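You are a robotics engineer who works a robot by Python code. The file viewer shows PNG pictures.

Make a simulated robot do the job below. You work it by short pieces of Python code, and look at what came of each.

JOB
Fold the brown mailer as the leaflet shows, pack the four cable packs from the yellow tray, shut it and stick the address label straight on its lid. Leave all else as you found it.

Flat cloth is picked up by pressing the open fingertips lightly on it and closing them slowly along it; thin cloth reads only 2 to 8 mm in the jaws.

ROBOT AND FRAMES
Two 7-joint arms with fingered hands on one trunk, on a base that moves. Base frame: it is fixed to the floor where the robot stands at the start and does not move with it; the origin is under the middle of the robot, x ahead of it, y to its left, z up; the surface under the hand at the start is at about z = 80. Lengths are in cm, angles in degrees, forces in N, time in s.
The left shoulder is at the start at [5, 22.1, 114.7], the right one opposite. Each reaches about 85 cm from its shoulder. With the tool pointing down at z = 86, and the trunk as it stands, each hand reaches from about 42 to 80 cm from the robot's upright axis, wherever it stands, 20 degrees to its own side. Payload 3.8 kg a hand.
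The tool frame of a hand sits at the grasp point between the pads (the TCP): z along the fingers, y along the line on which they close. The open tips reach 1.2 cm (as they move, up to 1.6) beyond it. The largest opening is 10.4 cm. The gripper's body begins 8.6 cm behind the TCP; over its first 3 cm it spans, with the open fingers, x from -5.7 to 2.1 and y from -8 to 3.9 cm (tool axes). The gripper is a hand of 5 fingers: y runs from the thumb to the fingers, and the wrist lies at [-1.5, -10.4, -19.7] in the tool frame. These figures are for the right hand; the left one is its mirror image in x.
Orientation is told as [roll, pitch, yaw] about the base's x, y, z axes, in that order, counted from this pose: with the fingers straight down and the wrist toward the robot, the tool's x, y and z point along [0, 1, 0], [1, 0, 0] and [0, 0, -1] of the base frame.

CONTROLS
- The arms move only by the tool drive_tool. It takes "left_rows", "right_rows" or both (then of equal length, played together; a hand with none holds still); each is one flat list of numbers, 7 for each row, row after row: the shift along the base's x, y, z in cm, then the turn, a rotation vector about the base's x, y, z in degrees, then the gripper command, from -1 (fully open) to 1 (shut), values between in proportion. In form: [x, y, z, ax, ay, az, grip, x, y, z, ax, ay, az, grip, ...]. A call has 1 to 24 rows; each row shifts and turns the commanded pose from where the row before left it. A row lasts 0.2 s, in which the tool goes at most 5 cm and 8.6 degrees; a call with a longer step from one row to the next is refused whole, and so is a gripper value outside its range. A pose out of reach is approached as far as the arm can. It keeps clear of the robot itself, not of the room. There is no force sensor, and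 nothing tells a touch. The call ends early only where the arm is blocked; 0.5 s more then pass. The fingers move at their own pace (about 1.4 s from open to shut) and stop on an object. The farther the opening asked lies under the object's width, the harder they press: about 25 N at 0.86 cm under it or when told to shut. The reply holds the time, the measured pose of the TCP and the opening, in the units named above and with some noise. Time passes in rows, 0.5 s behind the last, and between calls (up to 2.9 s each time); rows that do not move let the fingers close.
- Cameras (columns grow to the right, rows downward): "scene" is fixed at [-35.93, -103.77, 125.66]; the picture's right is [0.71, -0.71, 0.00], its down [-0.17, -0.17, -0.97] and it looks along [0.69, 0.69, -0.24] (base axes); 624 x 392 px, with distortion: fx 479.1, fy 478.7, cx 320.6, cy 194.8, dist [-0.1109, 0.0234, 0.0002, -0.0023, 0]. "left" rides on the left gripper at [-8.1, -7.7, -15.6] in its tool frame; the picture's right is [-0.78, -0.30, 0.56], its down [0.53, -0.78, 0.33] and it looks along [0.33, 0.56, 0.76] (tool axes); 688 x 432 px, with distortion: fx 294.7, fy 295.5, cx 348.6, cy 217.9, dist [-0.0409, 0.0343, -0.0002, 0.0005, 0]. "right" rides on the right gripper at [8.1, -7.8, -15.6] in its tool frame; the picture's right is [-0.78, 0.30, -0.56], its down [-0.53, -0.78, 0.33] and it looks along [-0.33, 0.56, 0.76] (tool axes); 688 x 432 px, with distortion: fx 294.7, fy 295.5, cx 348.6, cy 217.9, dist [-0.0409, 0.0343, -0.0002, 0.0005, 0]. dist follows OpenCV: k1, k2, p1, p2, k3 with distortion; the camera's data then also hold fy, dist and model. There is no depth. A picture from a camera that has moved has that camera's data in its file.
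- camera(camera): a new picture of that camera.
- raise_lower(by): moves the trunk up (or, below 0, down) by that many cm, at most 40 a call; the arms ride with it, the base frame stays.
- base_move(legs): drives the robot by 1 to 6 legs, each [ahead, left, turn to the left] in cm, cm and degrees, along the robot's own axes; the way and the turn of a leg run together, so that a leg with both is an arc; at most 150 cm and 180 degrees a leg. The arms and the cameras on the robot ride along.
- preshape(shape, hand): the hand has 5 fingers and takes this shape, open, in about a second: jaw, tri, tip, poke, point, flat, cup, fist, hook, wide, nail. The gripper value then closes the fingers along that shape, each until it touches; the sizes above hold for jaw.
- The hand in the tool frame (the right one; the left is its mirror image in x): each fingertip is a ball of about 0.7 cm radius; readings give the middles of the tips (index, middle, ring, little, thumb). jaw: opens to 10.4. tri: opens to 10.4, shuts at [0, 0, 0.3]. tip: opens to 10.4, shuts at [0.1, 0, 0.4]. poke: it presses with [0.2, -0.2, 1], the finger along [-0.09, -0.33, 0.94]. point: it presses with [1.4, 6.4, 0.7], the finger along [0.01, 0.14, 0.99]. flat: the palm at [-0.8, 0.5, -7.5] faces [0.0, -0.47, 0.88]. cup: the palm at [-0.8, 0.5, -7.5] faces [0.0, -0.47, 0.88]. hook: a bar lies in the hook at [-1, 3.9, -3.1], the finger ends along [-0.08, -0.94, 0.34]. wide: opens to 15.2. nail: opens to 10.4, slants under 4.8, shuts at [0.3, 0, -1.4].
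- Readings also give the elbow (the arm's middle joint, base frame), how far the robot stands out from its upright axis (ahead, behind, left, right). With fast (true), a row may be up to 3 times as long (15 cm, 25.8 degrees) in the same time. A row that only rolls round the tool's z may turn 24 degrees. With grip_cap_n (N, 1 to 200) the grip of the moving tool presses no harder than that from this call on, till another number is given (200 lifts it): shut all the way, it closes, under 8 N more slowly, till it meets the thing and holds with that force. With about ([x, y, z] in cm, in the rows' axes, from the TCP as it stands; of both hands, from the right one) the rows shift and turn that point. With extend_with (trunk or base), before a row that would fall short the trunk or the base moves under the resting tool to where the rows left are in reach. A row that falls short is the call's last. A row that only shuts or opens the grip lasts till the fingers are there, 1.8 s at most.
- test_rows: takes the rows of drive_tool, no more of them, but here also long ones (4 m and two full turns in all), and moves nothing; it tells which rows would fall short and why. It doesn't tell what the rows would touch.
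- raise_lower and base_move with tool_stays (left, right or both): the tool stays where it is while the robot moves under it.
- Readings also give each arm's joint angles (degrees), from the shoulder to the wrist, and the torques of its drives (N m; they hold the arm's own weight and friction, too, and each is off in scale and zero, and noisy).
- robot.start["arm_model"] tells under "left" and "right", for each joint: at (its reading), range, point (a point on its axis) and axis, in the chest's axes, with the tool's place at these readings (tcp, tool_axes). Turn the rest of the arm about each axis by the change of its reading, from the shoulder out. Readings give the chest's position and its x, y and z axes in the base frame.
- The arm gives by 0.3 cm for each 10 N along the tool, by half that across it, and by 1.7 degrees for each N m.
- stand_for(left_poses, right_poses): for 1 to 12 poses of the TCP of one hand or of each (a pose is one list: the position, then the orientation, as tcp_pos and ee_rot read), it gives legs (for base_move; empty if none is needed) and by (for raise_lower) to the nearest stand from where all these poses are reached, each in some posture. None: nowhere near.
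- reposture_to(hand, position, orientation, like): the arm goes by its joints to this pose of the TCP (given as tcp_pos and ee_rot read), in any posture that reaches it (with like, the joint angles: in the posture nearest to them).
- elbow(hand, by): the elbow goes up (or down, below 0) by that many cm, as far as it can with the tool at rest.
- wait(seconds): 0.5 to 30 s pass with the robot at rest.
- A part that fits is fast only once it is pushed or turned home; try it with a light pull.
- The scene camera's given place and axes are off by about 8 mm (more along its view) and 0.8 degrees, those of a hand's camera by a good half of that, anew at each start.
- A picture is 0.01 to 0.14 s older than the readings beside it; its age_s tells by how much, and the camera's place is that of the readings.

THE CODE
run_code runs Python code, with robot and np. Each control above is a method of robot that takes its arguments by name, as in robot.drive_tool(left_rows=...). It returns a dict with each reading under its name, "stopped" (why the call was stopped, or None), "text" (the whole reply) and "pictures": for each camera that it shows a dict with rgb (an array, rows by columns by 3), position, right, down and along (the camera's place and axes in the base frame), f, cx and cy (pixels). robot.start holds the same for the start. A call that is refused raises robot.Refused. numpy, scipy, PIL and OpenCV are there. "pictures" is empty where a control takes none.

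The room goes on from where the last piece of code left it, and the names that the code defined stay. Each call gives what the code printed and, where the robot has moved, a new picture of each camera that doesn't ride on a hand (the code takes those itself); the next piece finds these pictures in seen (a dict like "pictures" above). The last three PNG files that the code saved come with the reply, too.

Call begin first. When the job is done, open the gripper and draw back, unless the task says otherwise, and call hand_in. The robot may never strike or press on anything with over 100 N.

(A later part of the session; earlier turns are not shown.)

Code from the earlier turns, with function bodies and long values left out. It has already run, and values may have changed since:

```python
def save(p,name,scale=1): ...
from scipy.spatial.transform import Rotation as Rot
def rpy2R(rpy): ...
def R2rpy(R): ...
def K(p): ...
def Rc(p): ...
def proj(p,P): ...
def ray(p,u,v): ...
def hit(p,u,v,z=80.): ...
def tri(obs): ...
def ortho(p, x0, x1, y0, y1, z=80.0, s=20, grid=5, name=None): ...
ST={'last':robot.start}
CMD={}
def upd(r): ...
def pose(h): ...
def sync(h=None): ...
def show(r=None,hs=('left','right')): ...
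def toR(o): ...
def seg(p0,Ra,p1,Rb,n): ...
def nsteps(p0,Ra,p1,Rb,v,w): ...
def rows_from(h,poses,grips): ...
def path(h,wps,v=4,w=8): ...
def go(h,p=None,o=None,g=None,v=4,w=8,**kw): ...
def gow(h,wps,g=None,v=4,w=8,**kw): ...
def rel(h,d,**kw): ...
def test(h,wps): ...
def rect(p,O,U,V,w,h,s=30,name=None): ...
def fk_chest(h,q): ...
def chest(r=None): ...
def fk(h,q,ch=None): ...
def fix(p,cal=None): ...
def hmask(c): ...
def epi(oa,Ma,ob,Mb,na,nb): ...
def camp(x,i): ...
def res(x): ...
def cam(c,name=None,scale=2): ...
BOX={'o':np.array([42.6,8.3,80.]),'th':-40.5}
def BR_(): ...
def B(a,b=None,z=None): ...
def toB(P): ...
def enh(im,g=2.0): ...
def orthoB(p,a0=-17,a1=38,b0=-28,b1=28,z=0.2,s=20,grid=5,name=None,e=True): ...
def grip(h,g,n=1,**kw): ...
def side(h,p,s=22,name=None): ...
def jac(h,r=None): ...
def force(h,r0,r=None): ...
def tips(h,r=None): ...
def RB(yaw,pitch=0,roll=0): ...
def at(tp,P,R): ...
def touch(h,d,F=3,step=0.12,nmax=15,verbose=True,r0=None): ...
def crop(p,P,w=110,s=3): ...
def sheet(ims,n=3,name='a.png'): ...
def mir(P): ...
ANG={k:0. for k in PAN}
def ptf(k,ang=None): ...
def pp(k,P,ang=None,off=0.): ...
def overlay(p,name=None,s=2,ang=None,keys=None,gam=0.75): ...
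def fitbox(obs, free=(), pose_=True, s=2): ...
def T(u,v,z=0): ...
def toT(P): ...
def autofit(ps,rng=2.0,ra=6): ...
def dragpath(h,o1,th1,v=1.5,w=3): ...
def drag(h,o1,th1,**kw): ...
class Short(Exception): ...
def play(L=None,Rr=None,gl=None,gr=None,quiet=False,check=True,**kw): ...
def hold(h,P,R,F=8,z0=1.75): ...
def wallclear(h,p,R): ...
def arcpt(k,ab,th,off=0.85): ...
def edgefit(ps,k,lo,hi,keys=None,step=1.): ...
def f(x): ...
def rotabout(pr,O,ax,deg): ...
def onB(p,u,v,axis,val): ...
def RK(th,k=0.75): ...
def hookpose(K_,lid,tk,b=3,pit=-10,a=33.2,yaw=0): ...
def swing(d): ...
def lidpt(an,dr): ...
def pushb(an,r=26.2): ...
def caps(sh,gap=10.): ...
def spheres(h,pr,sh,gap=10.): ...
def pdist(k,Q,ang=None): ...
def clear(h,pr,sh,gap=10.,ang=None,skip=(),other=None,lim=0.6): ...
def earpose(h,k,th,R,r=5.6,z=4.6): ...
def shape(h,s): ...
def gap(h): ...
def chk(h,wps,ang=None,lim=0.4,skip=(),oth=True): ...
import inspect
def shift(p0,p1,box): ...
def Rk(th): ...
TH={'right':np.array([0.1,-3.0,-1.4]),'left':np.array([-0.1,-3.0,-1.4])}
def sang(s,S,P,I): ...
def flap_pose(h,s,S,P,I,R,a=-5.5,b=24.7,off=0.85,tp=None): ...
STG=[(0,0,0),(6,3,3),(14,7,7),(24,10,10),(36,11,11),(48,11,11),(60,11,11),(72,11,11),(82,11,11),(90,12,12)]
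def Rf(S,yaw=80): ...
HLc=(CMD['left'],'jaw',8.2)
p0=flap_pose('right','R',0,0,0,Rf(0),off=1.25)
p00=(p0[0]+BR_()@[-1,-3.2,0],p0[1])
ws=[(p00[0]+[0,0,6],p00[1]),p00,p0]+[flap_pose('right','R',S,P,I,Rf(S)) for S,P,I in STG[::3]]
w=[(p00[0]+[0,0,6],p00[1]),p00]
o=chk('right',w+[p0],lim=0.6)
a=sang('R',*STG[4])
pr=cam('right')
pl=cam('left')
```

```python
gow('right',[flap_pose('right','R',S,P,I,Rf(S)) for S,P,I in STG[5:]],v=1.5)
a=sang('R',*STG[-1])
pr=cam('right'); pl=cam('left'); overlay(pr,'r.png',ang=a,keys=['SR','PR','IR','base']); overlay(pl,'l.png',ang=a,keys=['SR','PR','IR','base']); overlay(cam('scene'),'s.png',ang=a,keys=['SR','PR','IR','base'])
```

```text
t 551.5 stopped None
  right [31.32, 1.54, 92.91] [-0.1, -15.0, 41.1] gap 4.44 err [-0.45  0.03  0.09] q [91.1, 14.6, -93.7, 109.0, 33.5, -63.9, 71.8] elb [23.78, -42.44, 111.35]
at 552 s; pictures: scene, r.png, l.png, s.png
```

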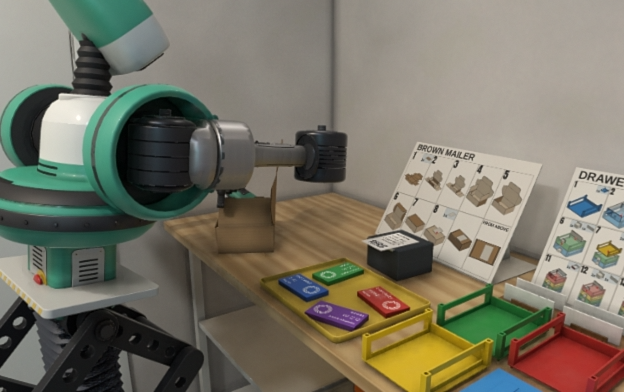

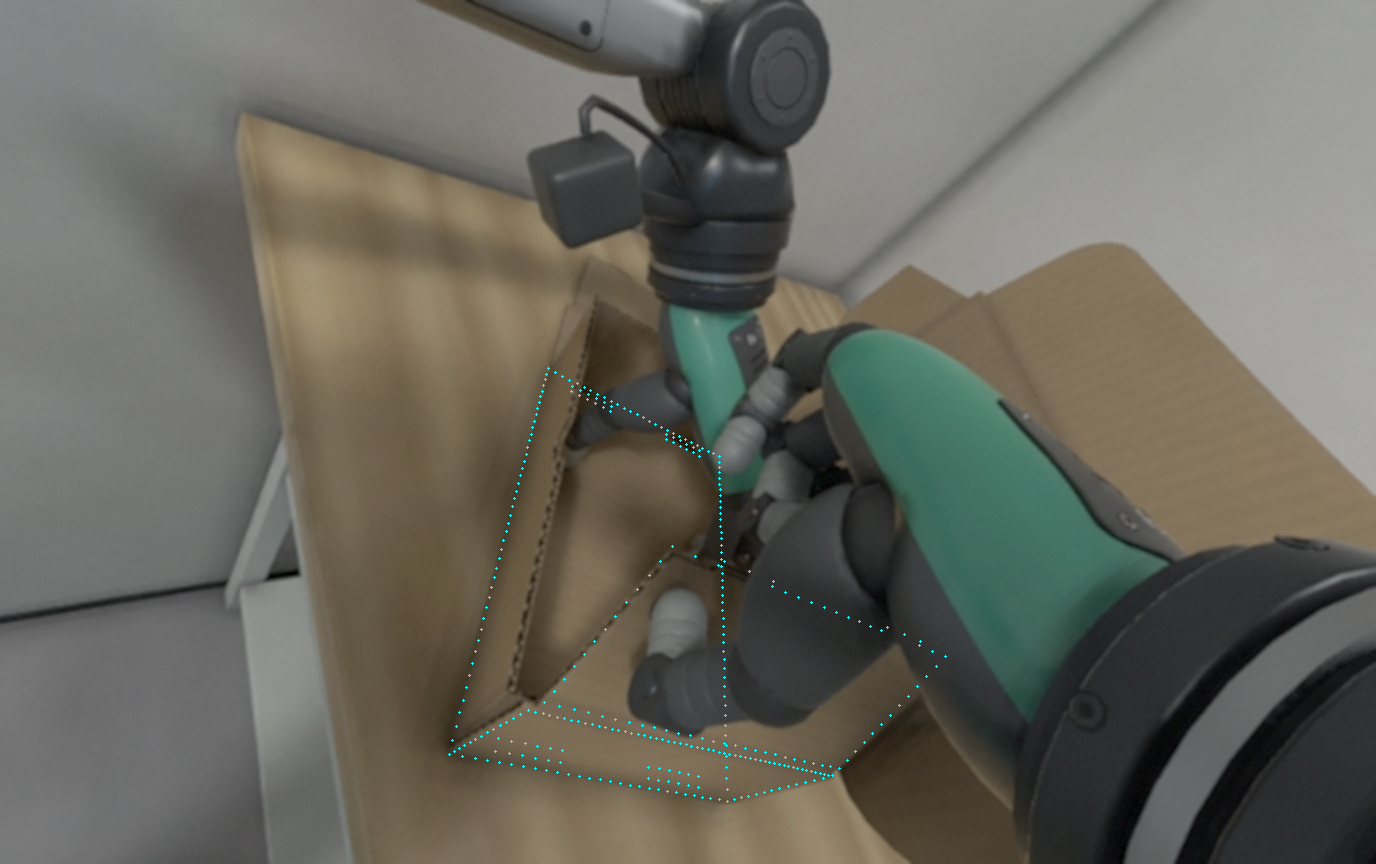

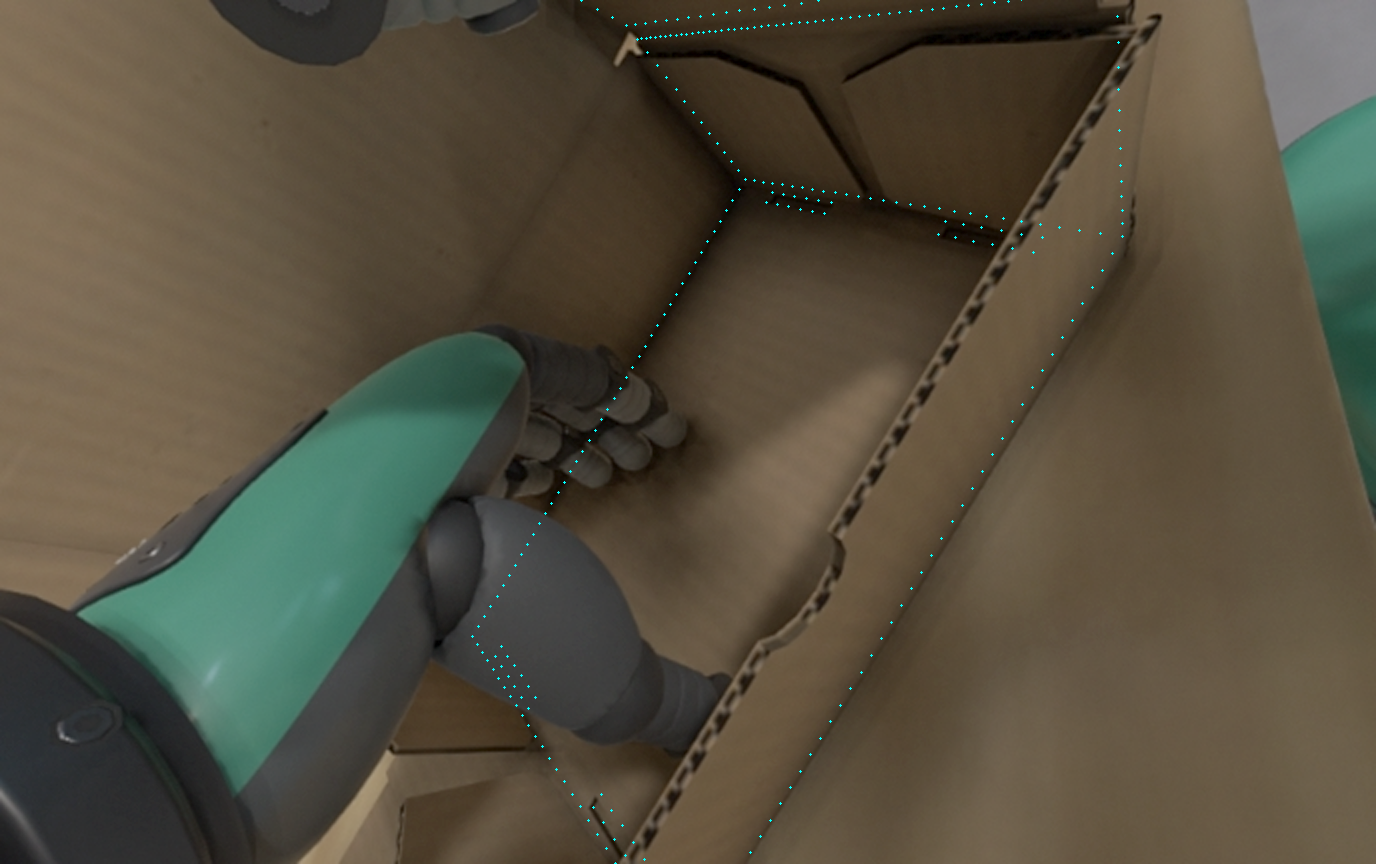

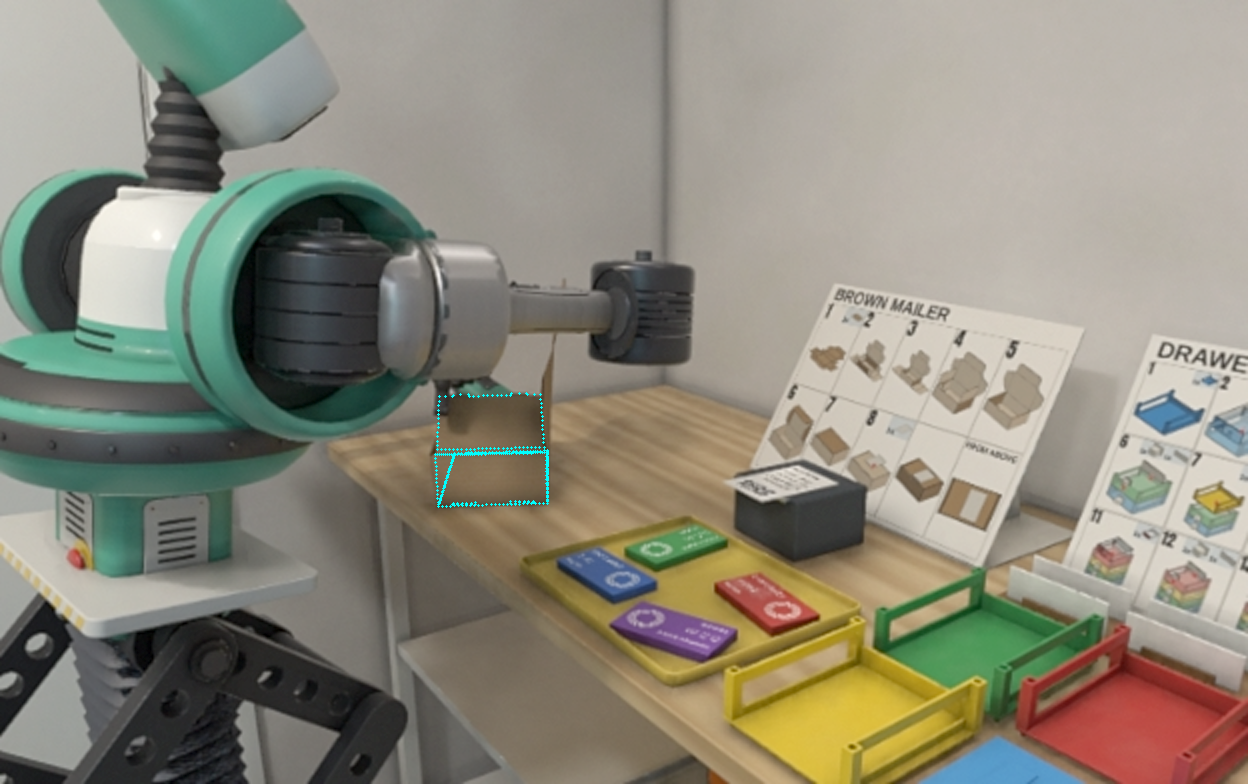

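```python
gow('right',[flap_pose('right','R',91,15,15,Rf(90))],v=1.5,quiet=True)
gow('right',[flap_pose('right','R',S,P,I,Rf(S)) for S,P,I in [(86,10,10),(78,7,7),(70,5,5),(62,2,2),(54,0,0),(46,0,0)]],v=1.5)
a=sang('R',60,0,0)
pr=cam('right'); pl=cam('left'); overlay(pr,'r.png',ang=a,keys=['SR','PR','IR','base']); overlay(pl,'l.png',ang=a,keys=['SR','PR','IR','base']); overlay(cam('scene'),'s.png',ang=a,keys=['SR','PR','IR','base'])
```

```text
t 556.2 stopped None
  right [24.24, -7.58, 88.86] [0.0, -18.1, 40.7] gap 4.54 err [-0.26 -0.11  0.06] q [85.7, 31.2, -102.2, 133.3, 14.8, -68.8, 82.4] elb [21.67, -51.18, 108.79]
at 556 s; pictures: scene, r.png, l.png, s.png
```

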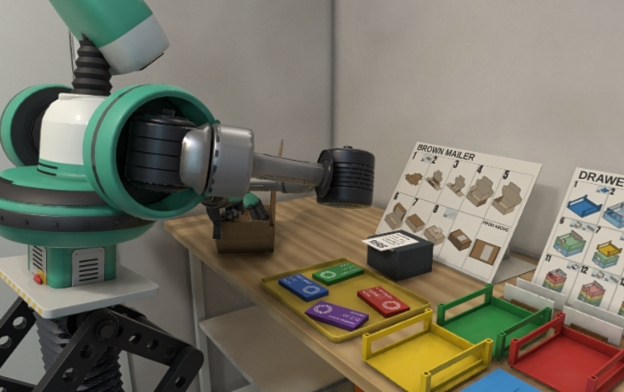

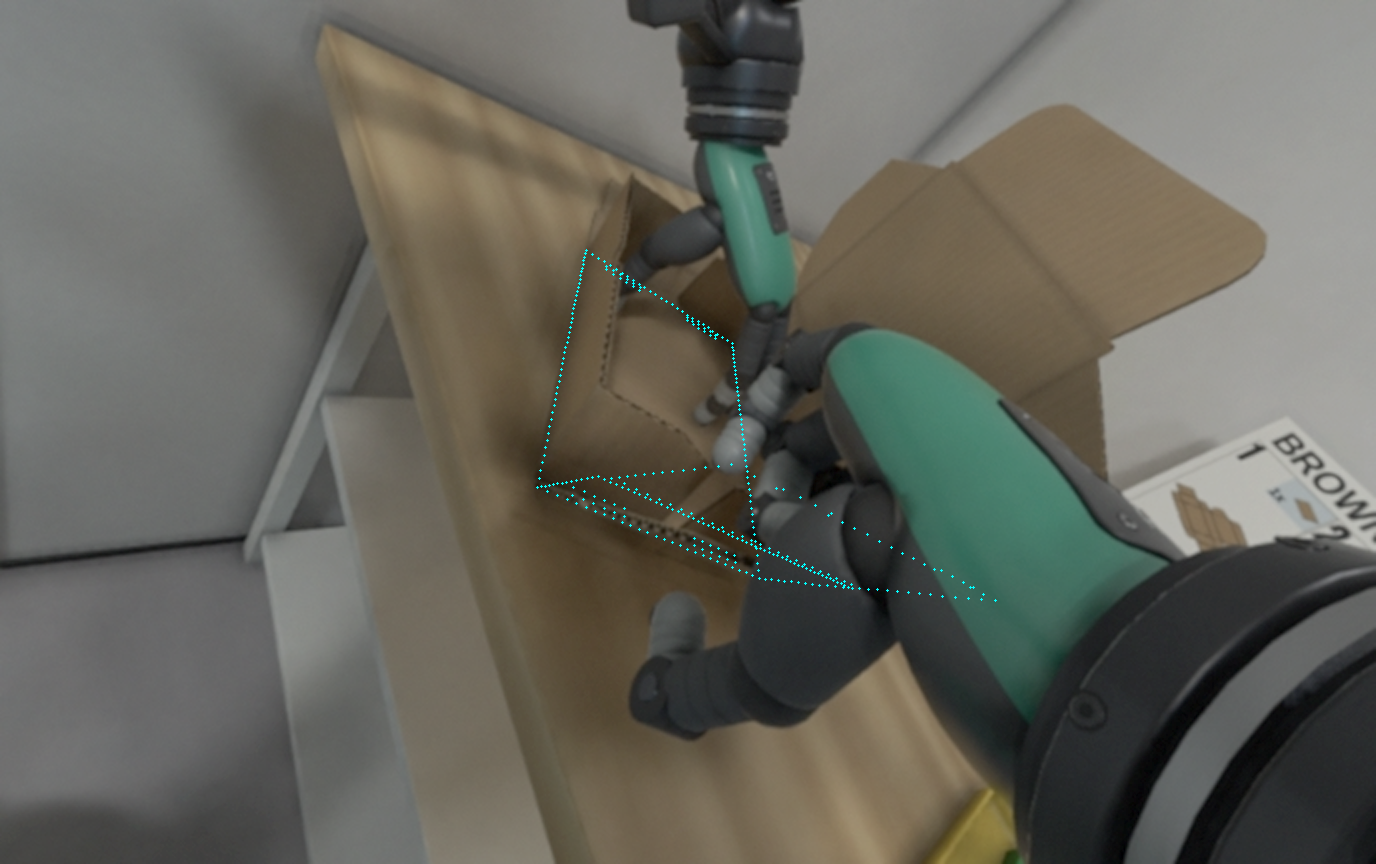

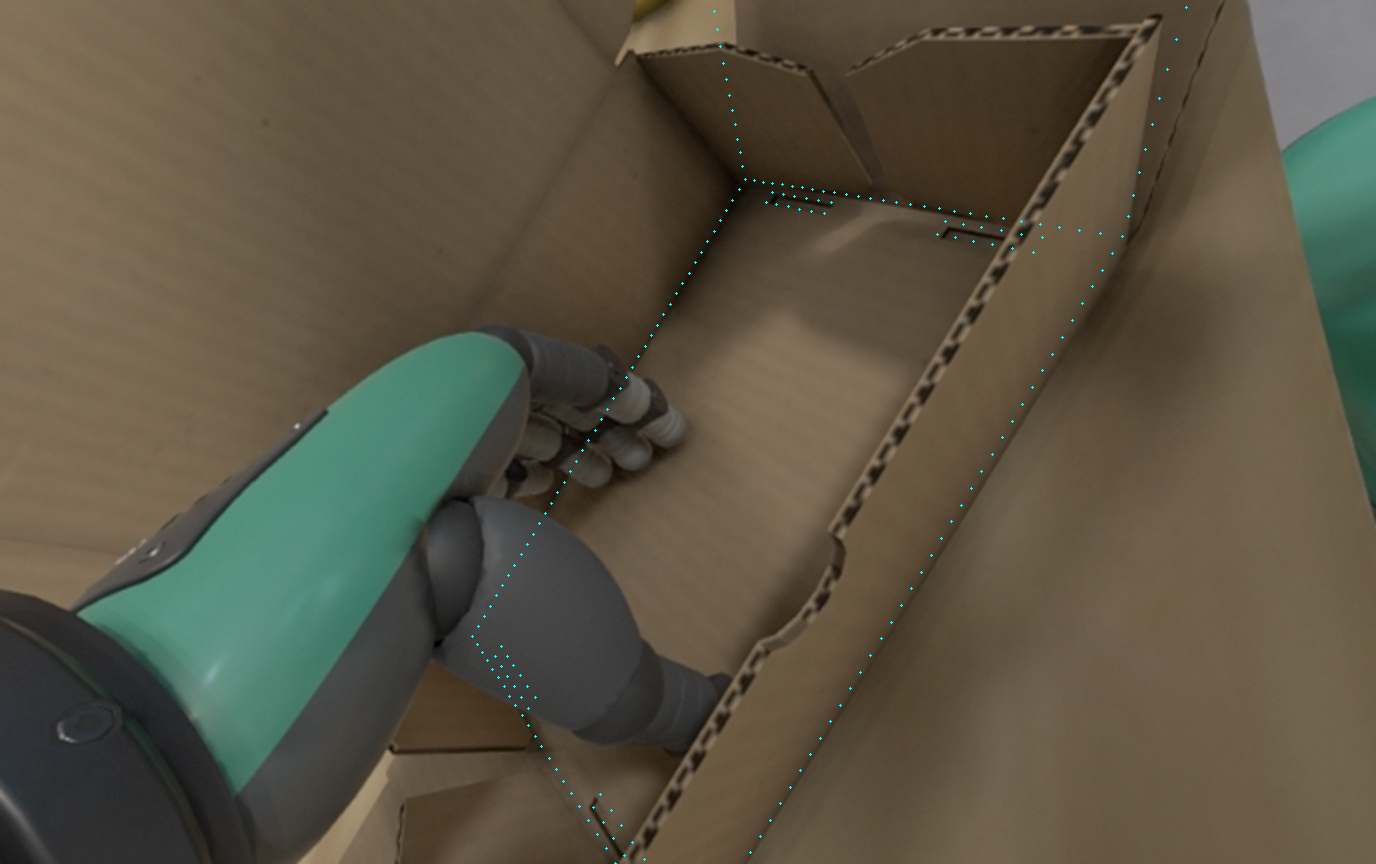

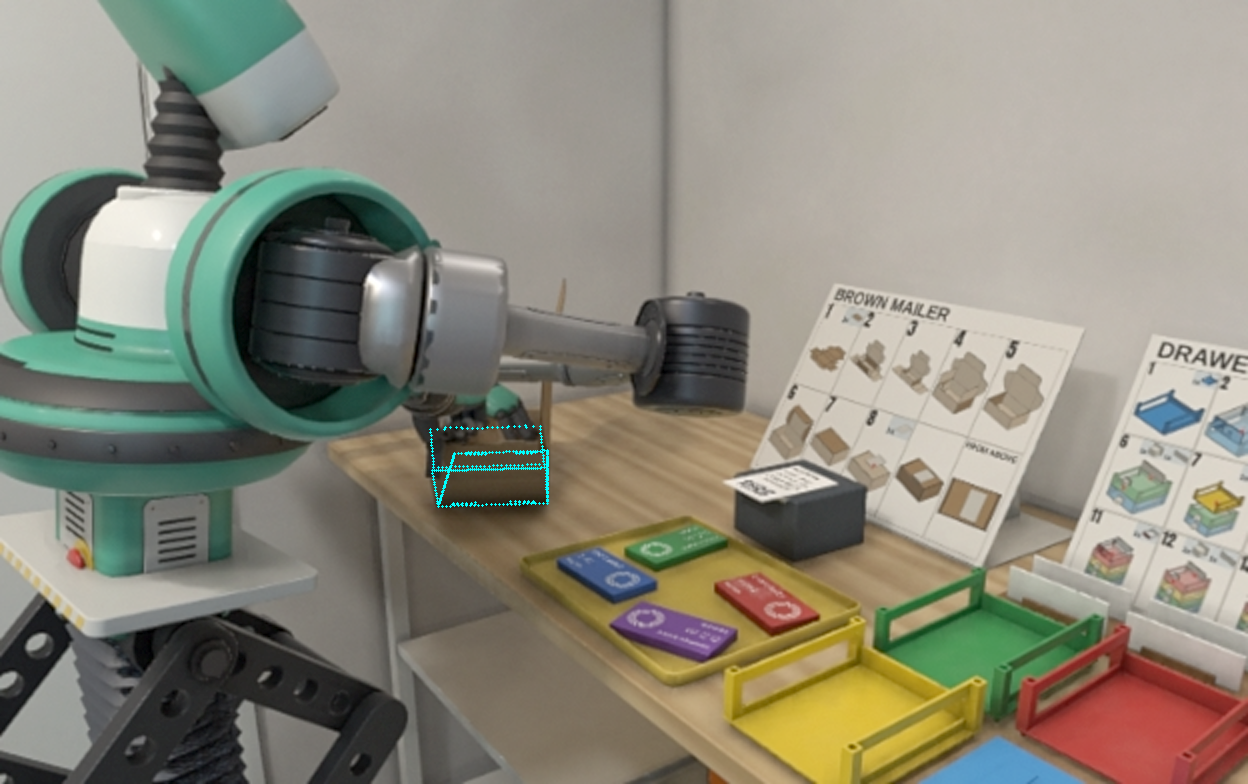

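```python
ANG.update(SR=47,PR=5,IR=5)
w=[(CMD['right'][0]+BR_()@[0,-3.2,4],None),(CMD['right'][0]+BR_()@[2,-8,7],RB(70,-5))]
chk('right',w); gow('right',w,v=2.5)
w=[(B(-1.2,2,2.5),None),(B(-2,3,12),None)]
chk('left',w); gow('left',w,v=2.5)
pr=cam('right'); pl=cam('left'); overlay(pr,'r.png'); overlay(pl,'l.png'); overlay(cam('scene'),'s.png')
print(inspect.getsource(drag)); print(ST['last']['text'][-1500:])
```

```text
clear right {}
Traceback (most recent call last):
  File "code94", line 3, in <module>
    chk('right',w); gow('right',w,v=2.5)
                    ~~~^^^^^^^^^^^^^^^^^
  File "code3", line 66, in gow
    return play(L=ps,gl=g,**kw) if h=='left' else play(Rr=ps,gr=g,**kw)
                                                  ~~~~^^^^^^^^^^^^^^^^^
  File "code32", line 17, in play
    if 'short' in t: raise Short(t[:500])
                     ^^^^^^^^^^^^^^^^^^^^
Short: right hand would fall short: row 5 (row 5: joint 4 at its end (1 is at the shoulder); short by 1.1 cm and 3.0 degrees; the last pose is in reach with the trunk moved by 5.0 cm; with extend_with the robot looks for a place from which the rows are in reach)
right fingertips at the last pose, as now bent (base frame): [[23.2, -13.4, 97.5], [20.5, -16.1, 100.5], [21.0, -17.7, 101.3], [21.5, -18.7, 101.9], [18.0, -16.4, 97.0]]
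at 556 s; pictures: scene
```

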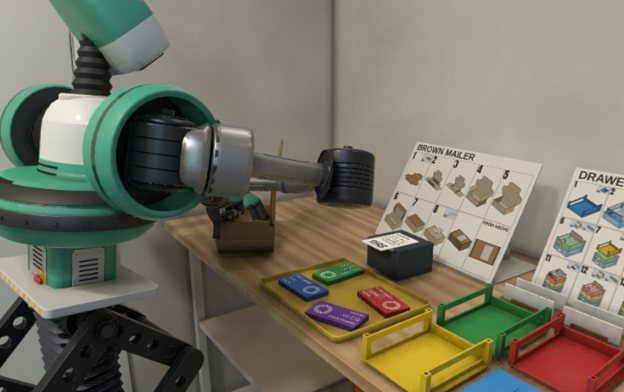

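```python
w=[(CMD['right'][0]+BR_()@[0,-3.0,4],None),(CMD['right'][0]+BR_()@[7,-6,7],RB(65,-10))]
chk('right',w); gow('right',w,v=2.5)
w=[(B(-1.2,2,2.5),None),(B(-2,3,12),None)]
chk('left',w); gow('left',w,v=2.5)
pr=cam('right'); pl=cam('left'); overlay(pr,'r.png'); overlay(pl,'l.png'); overlay(cam('scene'),'s.png')
print(ST['last']['text'][-1500:])
```

```text
clear right {}
t 557.9 stopped None
  right [25.87, -16.52, 95.89] [-0.1, -10.4, 26.0] gap 4.54 err [-0.29  0.02  0.09] q [95.0, 44.1, -91.5, 142.6, 39.4, -80.5, 81.7] elb [19.25, -56.54, 114.03]
  clear left {'idx/base': -0.0, 'thumb/base': 0.0, 'fing/base': -0.0, 'TABLE/idx': 0.2}
t 559.4 stopped None
  left [40.03, 7.22, 92.43] [0.2, -0.1, -69.7] gap 8.34 err [0.11 0.15 0.43] q [54.8, 43.1, -30.9, 87.4, 85.1, -87.2, -48.2] elb [7.37, 24.11, 101.67]
time: 559.4
left_tcp_pos: [40.03, 7.22, 92.43]
left_ee_rot: [0.2, -0.1, -69.7]
left_finger_gap: 8.34
left_shape: jaw
left_fingertips: [[-0.58, 4.8, 0.43], [1.18, 4.75, 0.38], [2.69, 4.86, -0.02], [4.19, 5.06, -1.56], [-0.01, -4.99, 0.27]]
left_joint angles: [54.8, 43.1, -30.9, 87.4, 85.1, -87.2, -48.2]
left_joint torques: [14.49, 4.16, 6.58, 3.85, 0.72, 0.49, -0.03]
left_elbow: [7.37, 24.11, 101.67]
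right_tcp_pos: [26.11, -16.41, 95.73]
right_ee_rot: [-0.2, -10.3, 26.1]
right_finger_gap: 4.54
right_shape: nail
right_fingertips: [[0.11, 3.03, -1.43], [-0.89, -0.37, -4.73], [-2.5, -0.68, -5.57], [-3.58, -0.81, -6.21], [0.07, -2.97, -1.43]]
right_joint angles: [95.0, 44.0, -91.4, 142.6, 39.4, -80.7, 81.7]
right_joint torques: [9.6, 0.51, 6.52, -0.07, -0.99, 0.1, 0.08]
right_elbow: [19.25, -56.54, 114.03]
left joints allow a turn about the tool's z of: [120.0, -210.0]
trunk travel left (down, up): [-22.8, 22.9]
robot x, y, heading: [-12.3, -18.81, 4.7]
stands out: [60.9, 36.1, 48.7, 45.7]
chest position: [-11.15, -18.56, 115.61]
chest axes: [[0.987, 0.0849, -0.1367], [-0.0857, 0.9963, -0.0001], [0.1362, 0.0118, 0.9906]]
at 559 s; pictures: scene, r.png, l.png, s.png
```

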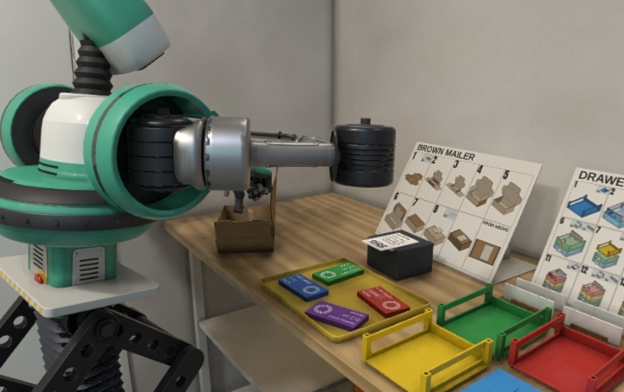

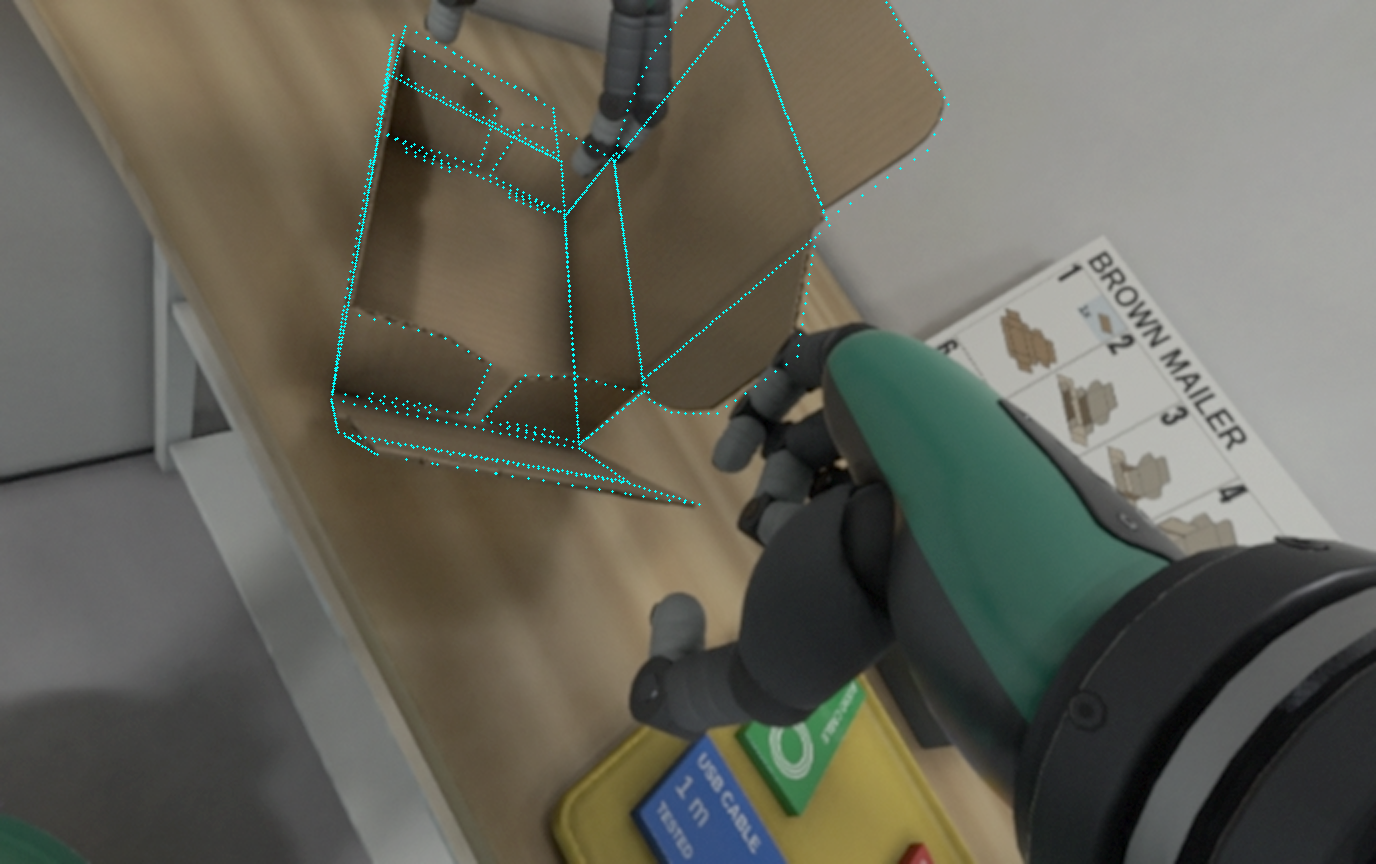

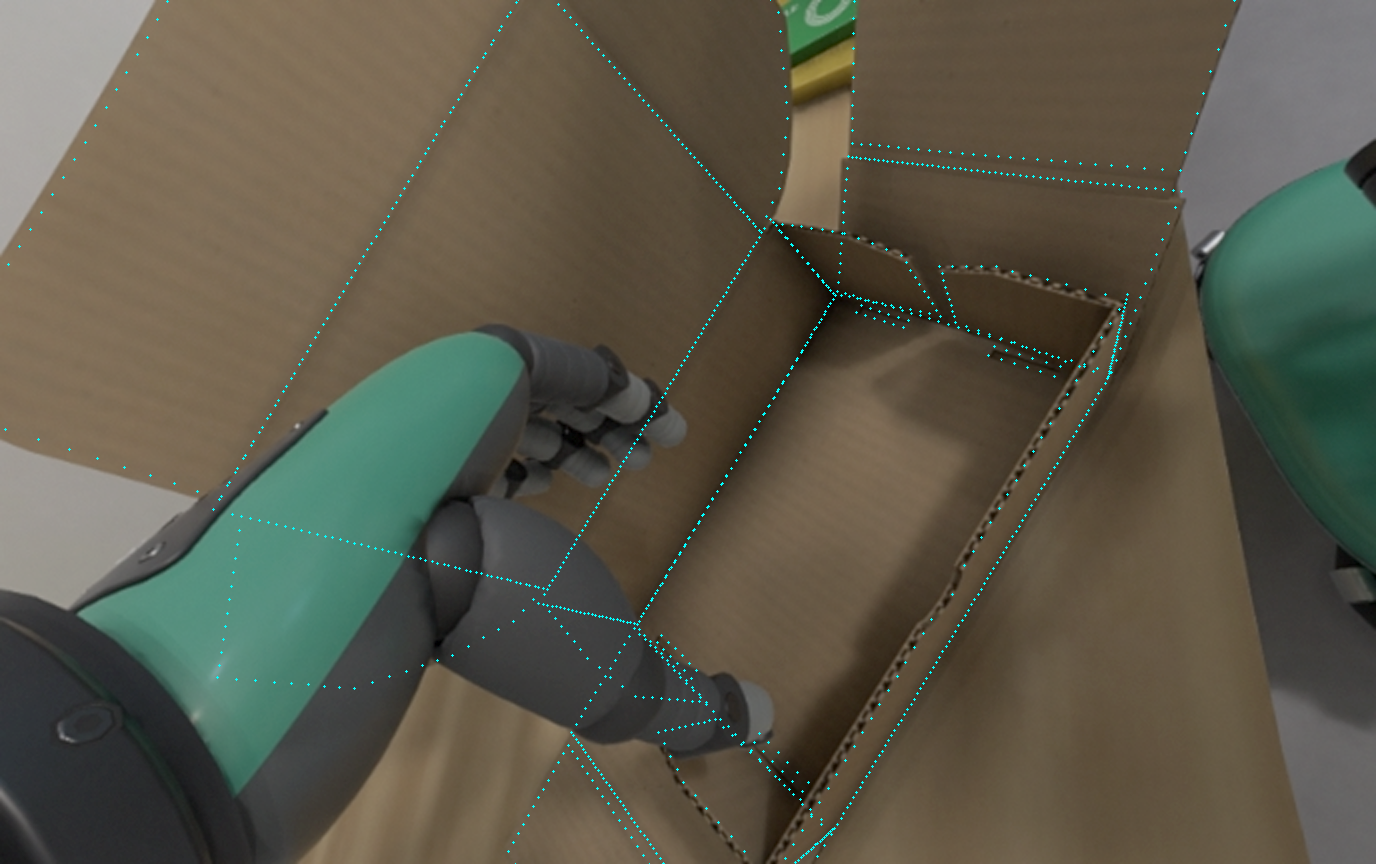

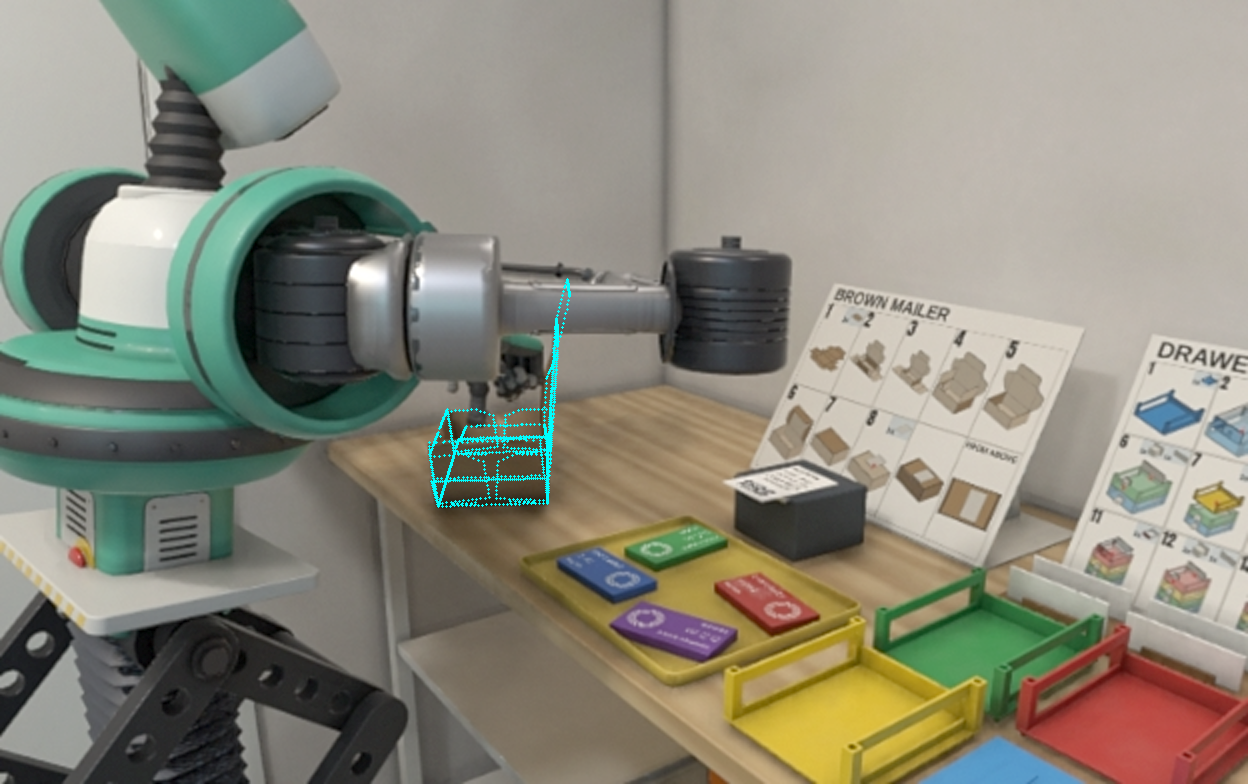

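```python
o1=T(17,-2,0); th1=46.3
def moved(pr,o1,th1,o0=None,th0=None):
    o0=BOX['o'] if o0 is None else o0; th0=BOX['th'] if th0 is None else th0
    Rz=Rot.from_euler('z',th1-th0,degrees=True).as_matrix(); return np.array(o1)+Rz@(pr[0]-o0),Rz@pr[1]
for h,b in (('right',3.5),('left',-3.5)):
    g0=(B(pp('F',(-12.0,b))[0]),RB(0,-6))
    ws=[(g0[0]+[0,0,7],g0[1]),g0]+[moved(g0,BOX['o']+(o1-BOX['o'])*f,BOX['th']+(th1-BOX['th'])*f) for f in (.25,.5,.75,1)]
    print(h,test(h,ws).split('\n')[0], clear(h,g0,'jaw',4,lim=0.8))
```

```text
right right hand would fall short: row 1, 2, 3 (row 1: joint 2 at its end (1 is at the shoulder); short by 6.4 cm and 14.0 degrees; another posture of the arm reaches the last pose; with extend_with the robot looks for a place from which the rows are in reach) {}
left left hand would fall short: row 5, 6 (row 5: the arm would meet the other arm; short by 0.6 cm and 3.0 degrees; the last pose is in reach with the trunk moved by -10.0 cm; with extend_with the robot looks for a place from which the rows are in reach) {}
at 559 s; pictures: scene
```

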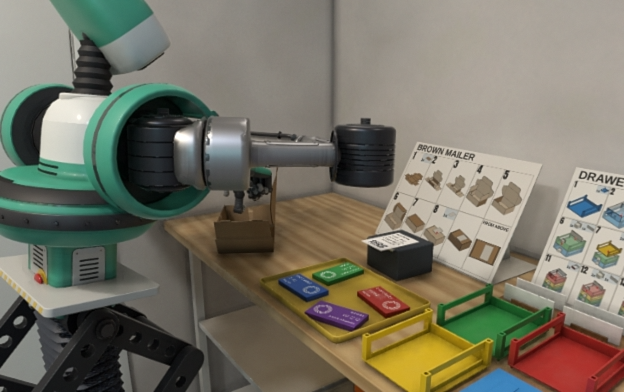

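```python
print(test('right',[([33,-40,102],[0,0,0])]).split('\n')[0])
go('right',[33,-40,102],[0,0,0],v=4)
shape('right','jaw')
g0=(B(pp('F',(-11.8,-3.2))[0]),RB(0,-6))
grip('left',0.2)
ws=[(g0[0]+[0,0,7],g0[1]),g0]+[moved(g0,BOX['o']+(o1-BOX['o'])*f,BOX['th']+(th1-BOX['th'])*f) for f in (.25,.5,.75,1)]
print(test('left',ws).split('\n')[0]); o=chk('left',ws[:2])
if min(o.values(),default=1)>0: gow('left',ws[:2],v=3)
pl=cam('left'); overlay(pl,'l.png')
```

```text
right hand would fall short: row 1 (row 1: joint 4 at its end (1 is at the shoulder); short by 21.0 cm and 24.0 degrees; another posture of the arm reaches the last pose; with extend_with the robot looks for a place from which the rows are in reach)
Traceback (most recent call last):
  File "code97", line 2, in <module>
    go('right',[33,-40,102],[0,0,0],v=4)
    ~~^^^^^^^^^^^^^^^^^^^^^^^^^^^^^^^^^^
  File "code3", line 63, in go
    return play(L=ps,gl=g,**kw) if h=='left' else play(Rr=ps,gr=g,**kw)
                                                  ~~~~^^^^^^^^^^^^^^^^^
  File "code32", line 17, in play
    if 'short' in t: raise Short(t[:500])
                     ^^^^^^^^^^^^^^^^^^^^
Short: right hand would fall short: row 2, 3 (row 2: joint 4 at its end (1 is at the shoulder); short by 2.5 cm and 3.0 degrees; another posture of the arm reaches the last pose; with extend_with the robot looks for a place from which the rows are in reach)
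right fingertips at the last pose, as now bent (base frame): [[35.8, -39.9, 103.4], [32.4, -40.9, 106.7], [32.1, -42.5, 107.6], [32.0, -43.6, 108.2], [29.8, -39.9, 103.5]]
at 559 s; pictures: scene
```

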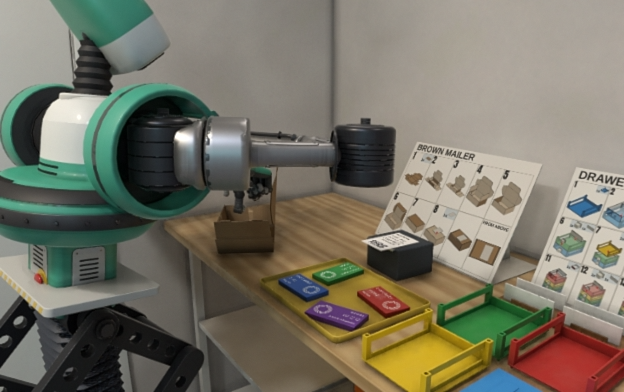

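```python
w=[([36,-22,98],[0,0,20]),([46,-36,100],[0,0,5])]
print(test('right',w).split('\n')[0]); chk('right',w)
gow('right',w,v=4)
shape('right','jaw')
g0=(B(pp('F',(-11.8,-3.2))[0]),RB(0,-6))
grip('left',0.2)
ws=[(g0[0]+[0,0,7],g0[1]),g0]+[moved(g0,BOX['o']+(o1-BOX['o'])*f,BOX['th']+(th1-BOX['th'])*f) for f in (.25,.5,.75,1)]
print(test('left',ws).split('\n')[0]); o=chk('left',ws[:2])
if min(o.values(),default=1)>0: gow('left',ws[:2],v=3)
pl=cam('left'); overlay(pl,'l.png'); pr=cam('right','r.png')
```

```text
every row is in reach
  clear right {}
t 562.1 stopped None
  right [45.72, -35.69, 99.98] [0.0, 0.2, 5.1] gap 4.54 err [-0.28  0.31 -0.02] q [99.0, 60.2, -84.0, 108.4, 64.9, -72.2, 51.0] elb [13.47, -62.81, 116.06]
grip left 0.2 gap 3.99 [[-0.61, 2.7, 0.37], [1.17, 2.84, 0.36], [2.72, 2.93, 0.07], [4.26, 3.06, -1.2], [0.01, -2.76, 0.25]]
every row is in reach
  clear left {}
t 567.2 stopped None
  left [31.56, 5.91, 85.04] [0.0, -6.2, -38.9] gap 4.08 err [-0.07  0.11  0.27] q [17.0, 63.5, -20.0, 121.0, 69.0, -52.8, -9.2] elb [-6.47, 29.7, 101.82]
at 569 s; pictures: scene, l.png, r.png
```

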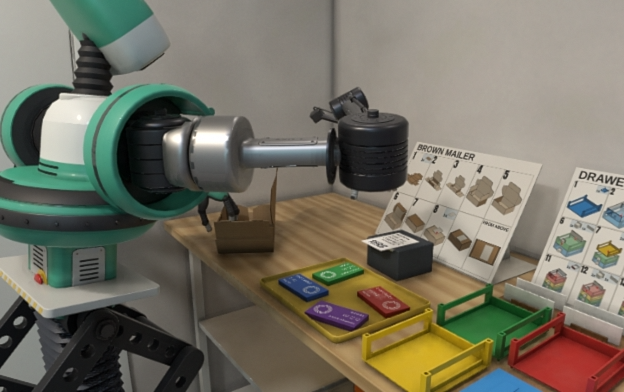

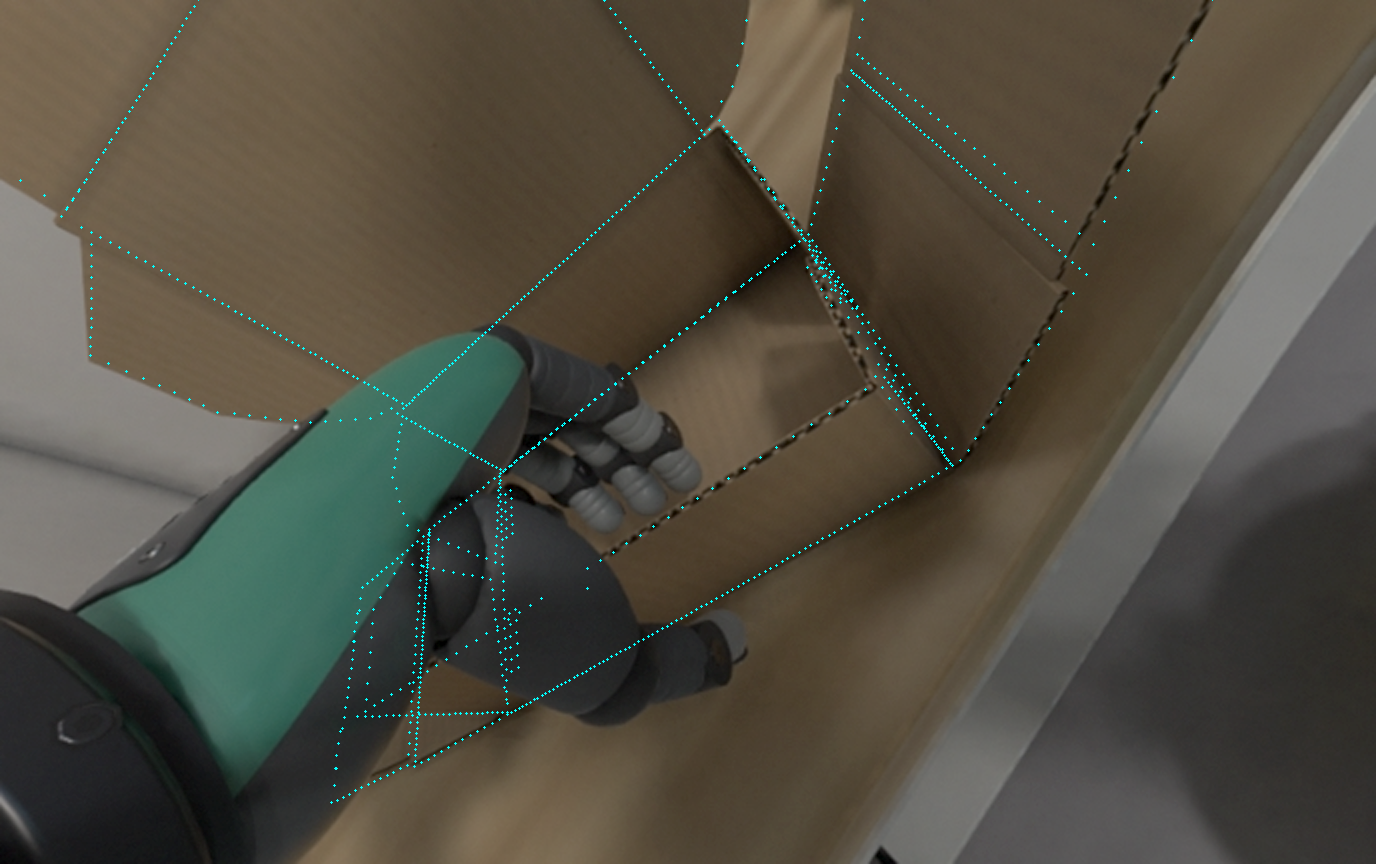

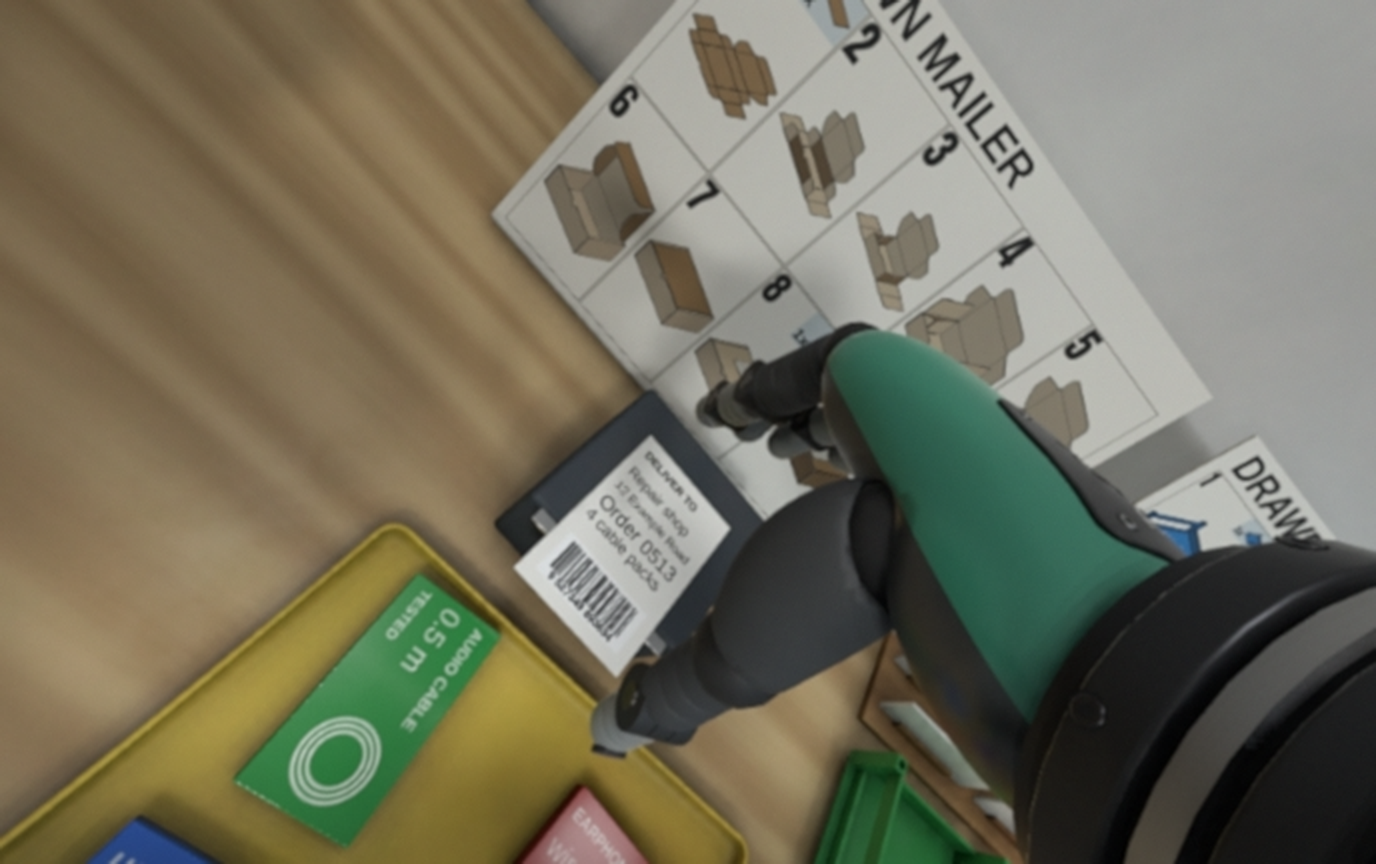

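```python
pLab0=pr
grip('left',1.0)
rel('left',[0,0,0.15],quiet=True)
om=T(17,1,0); 
drag('left',om,3.0)
overlay(cam('scene'),'a.png')
print(toT(np.array(ST['last']['left_elbow'])).round(1))
drag('left',o1,th1)
pl=cam('left'); overlay(pl,'l.png'); overlay(cam('right'),'r.png')
```

```text
grip left 1.0 gap 0.01 [[-1.09, 0.58, 0.43], [1.22, 0.51, 0.33], [2.73, 0.39, -0.02], [4.1, 0.3, -1.3], [-0.25, -0.47, 0.17]]
t 577.6 stopped None
  left [33.36, -5.17, 85.27] [0.0, -6.0, 3.0] gap 0.01 err [0.11 0.01 0.35] q [26.4, 30.7, -38.8, 127.2, 6.8, -88.1, 46.2] elb [-0.05, 18.0, 90.85]
[-26.2  14.2  10.8]
t 582.5 stopped None
  left [37.29, -12.35, 85.17] [0.1, -6.1, 46.7] gap 0.01 err [ 0.   -0.07  0.25] q [39.0, -0.8, -48.2, 97.5, -23.0, -115.0, 75.6] elb [8.01, 2.49, 90.92]
at 584 s; pictures: scene, a.png, l.png, r.png
```

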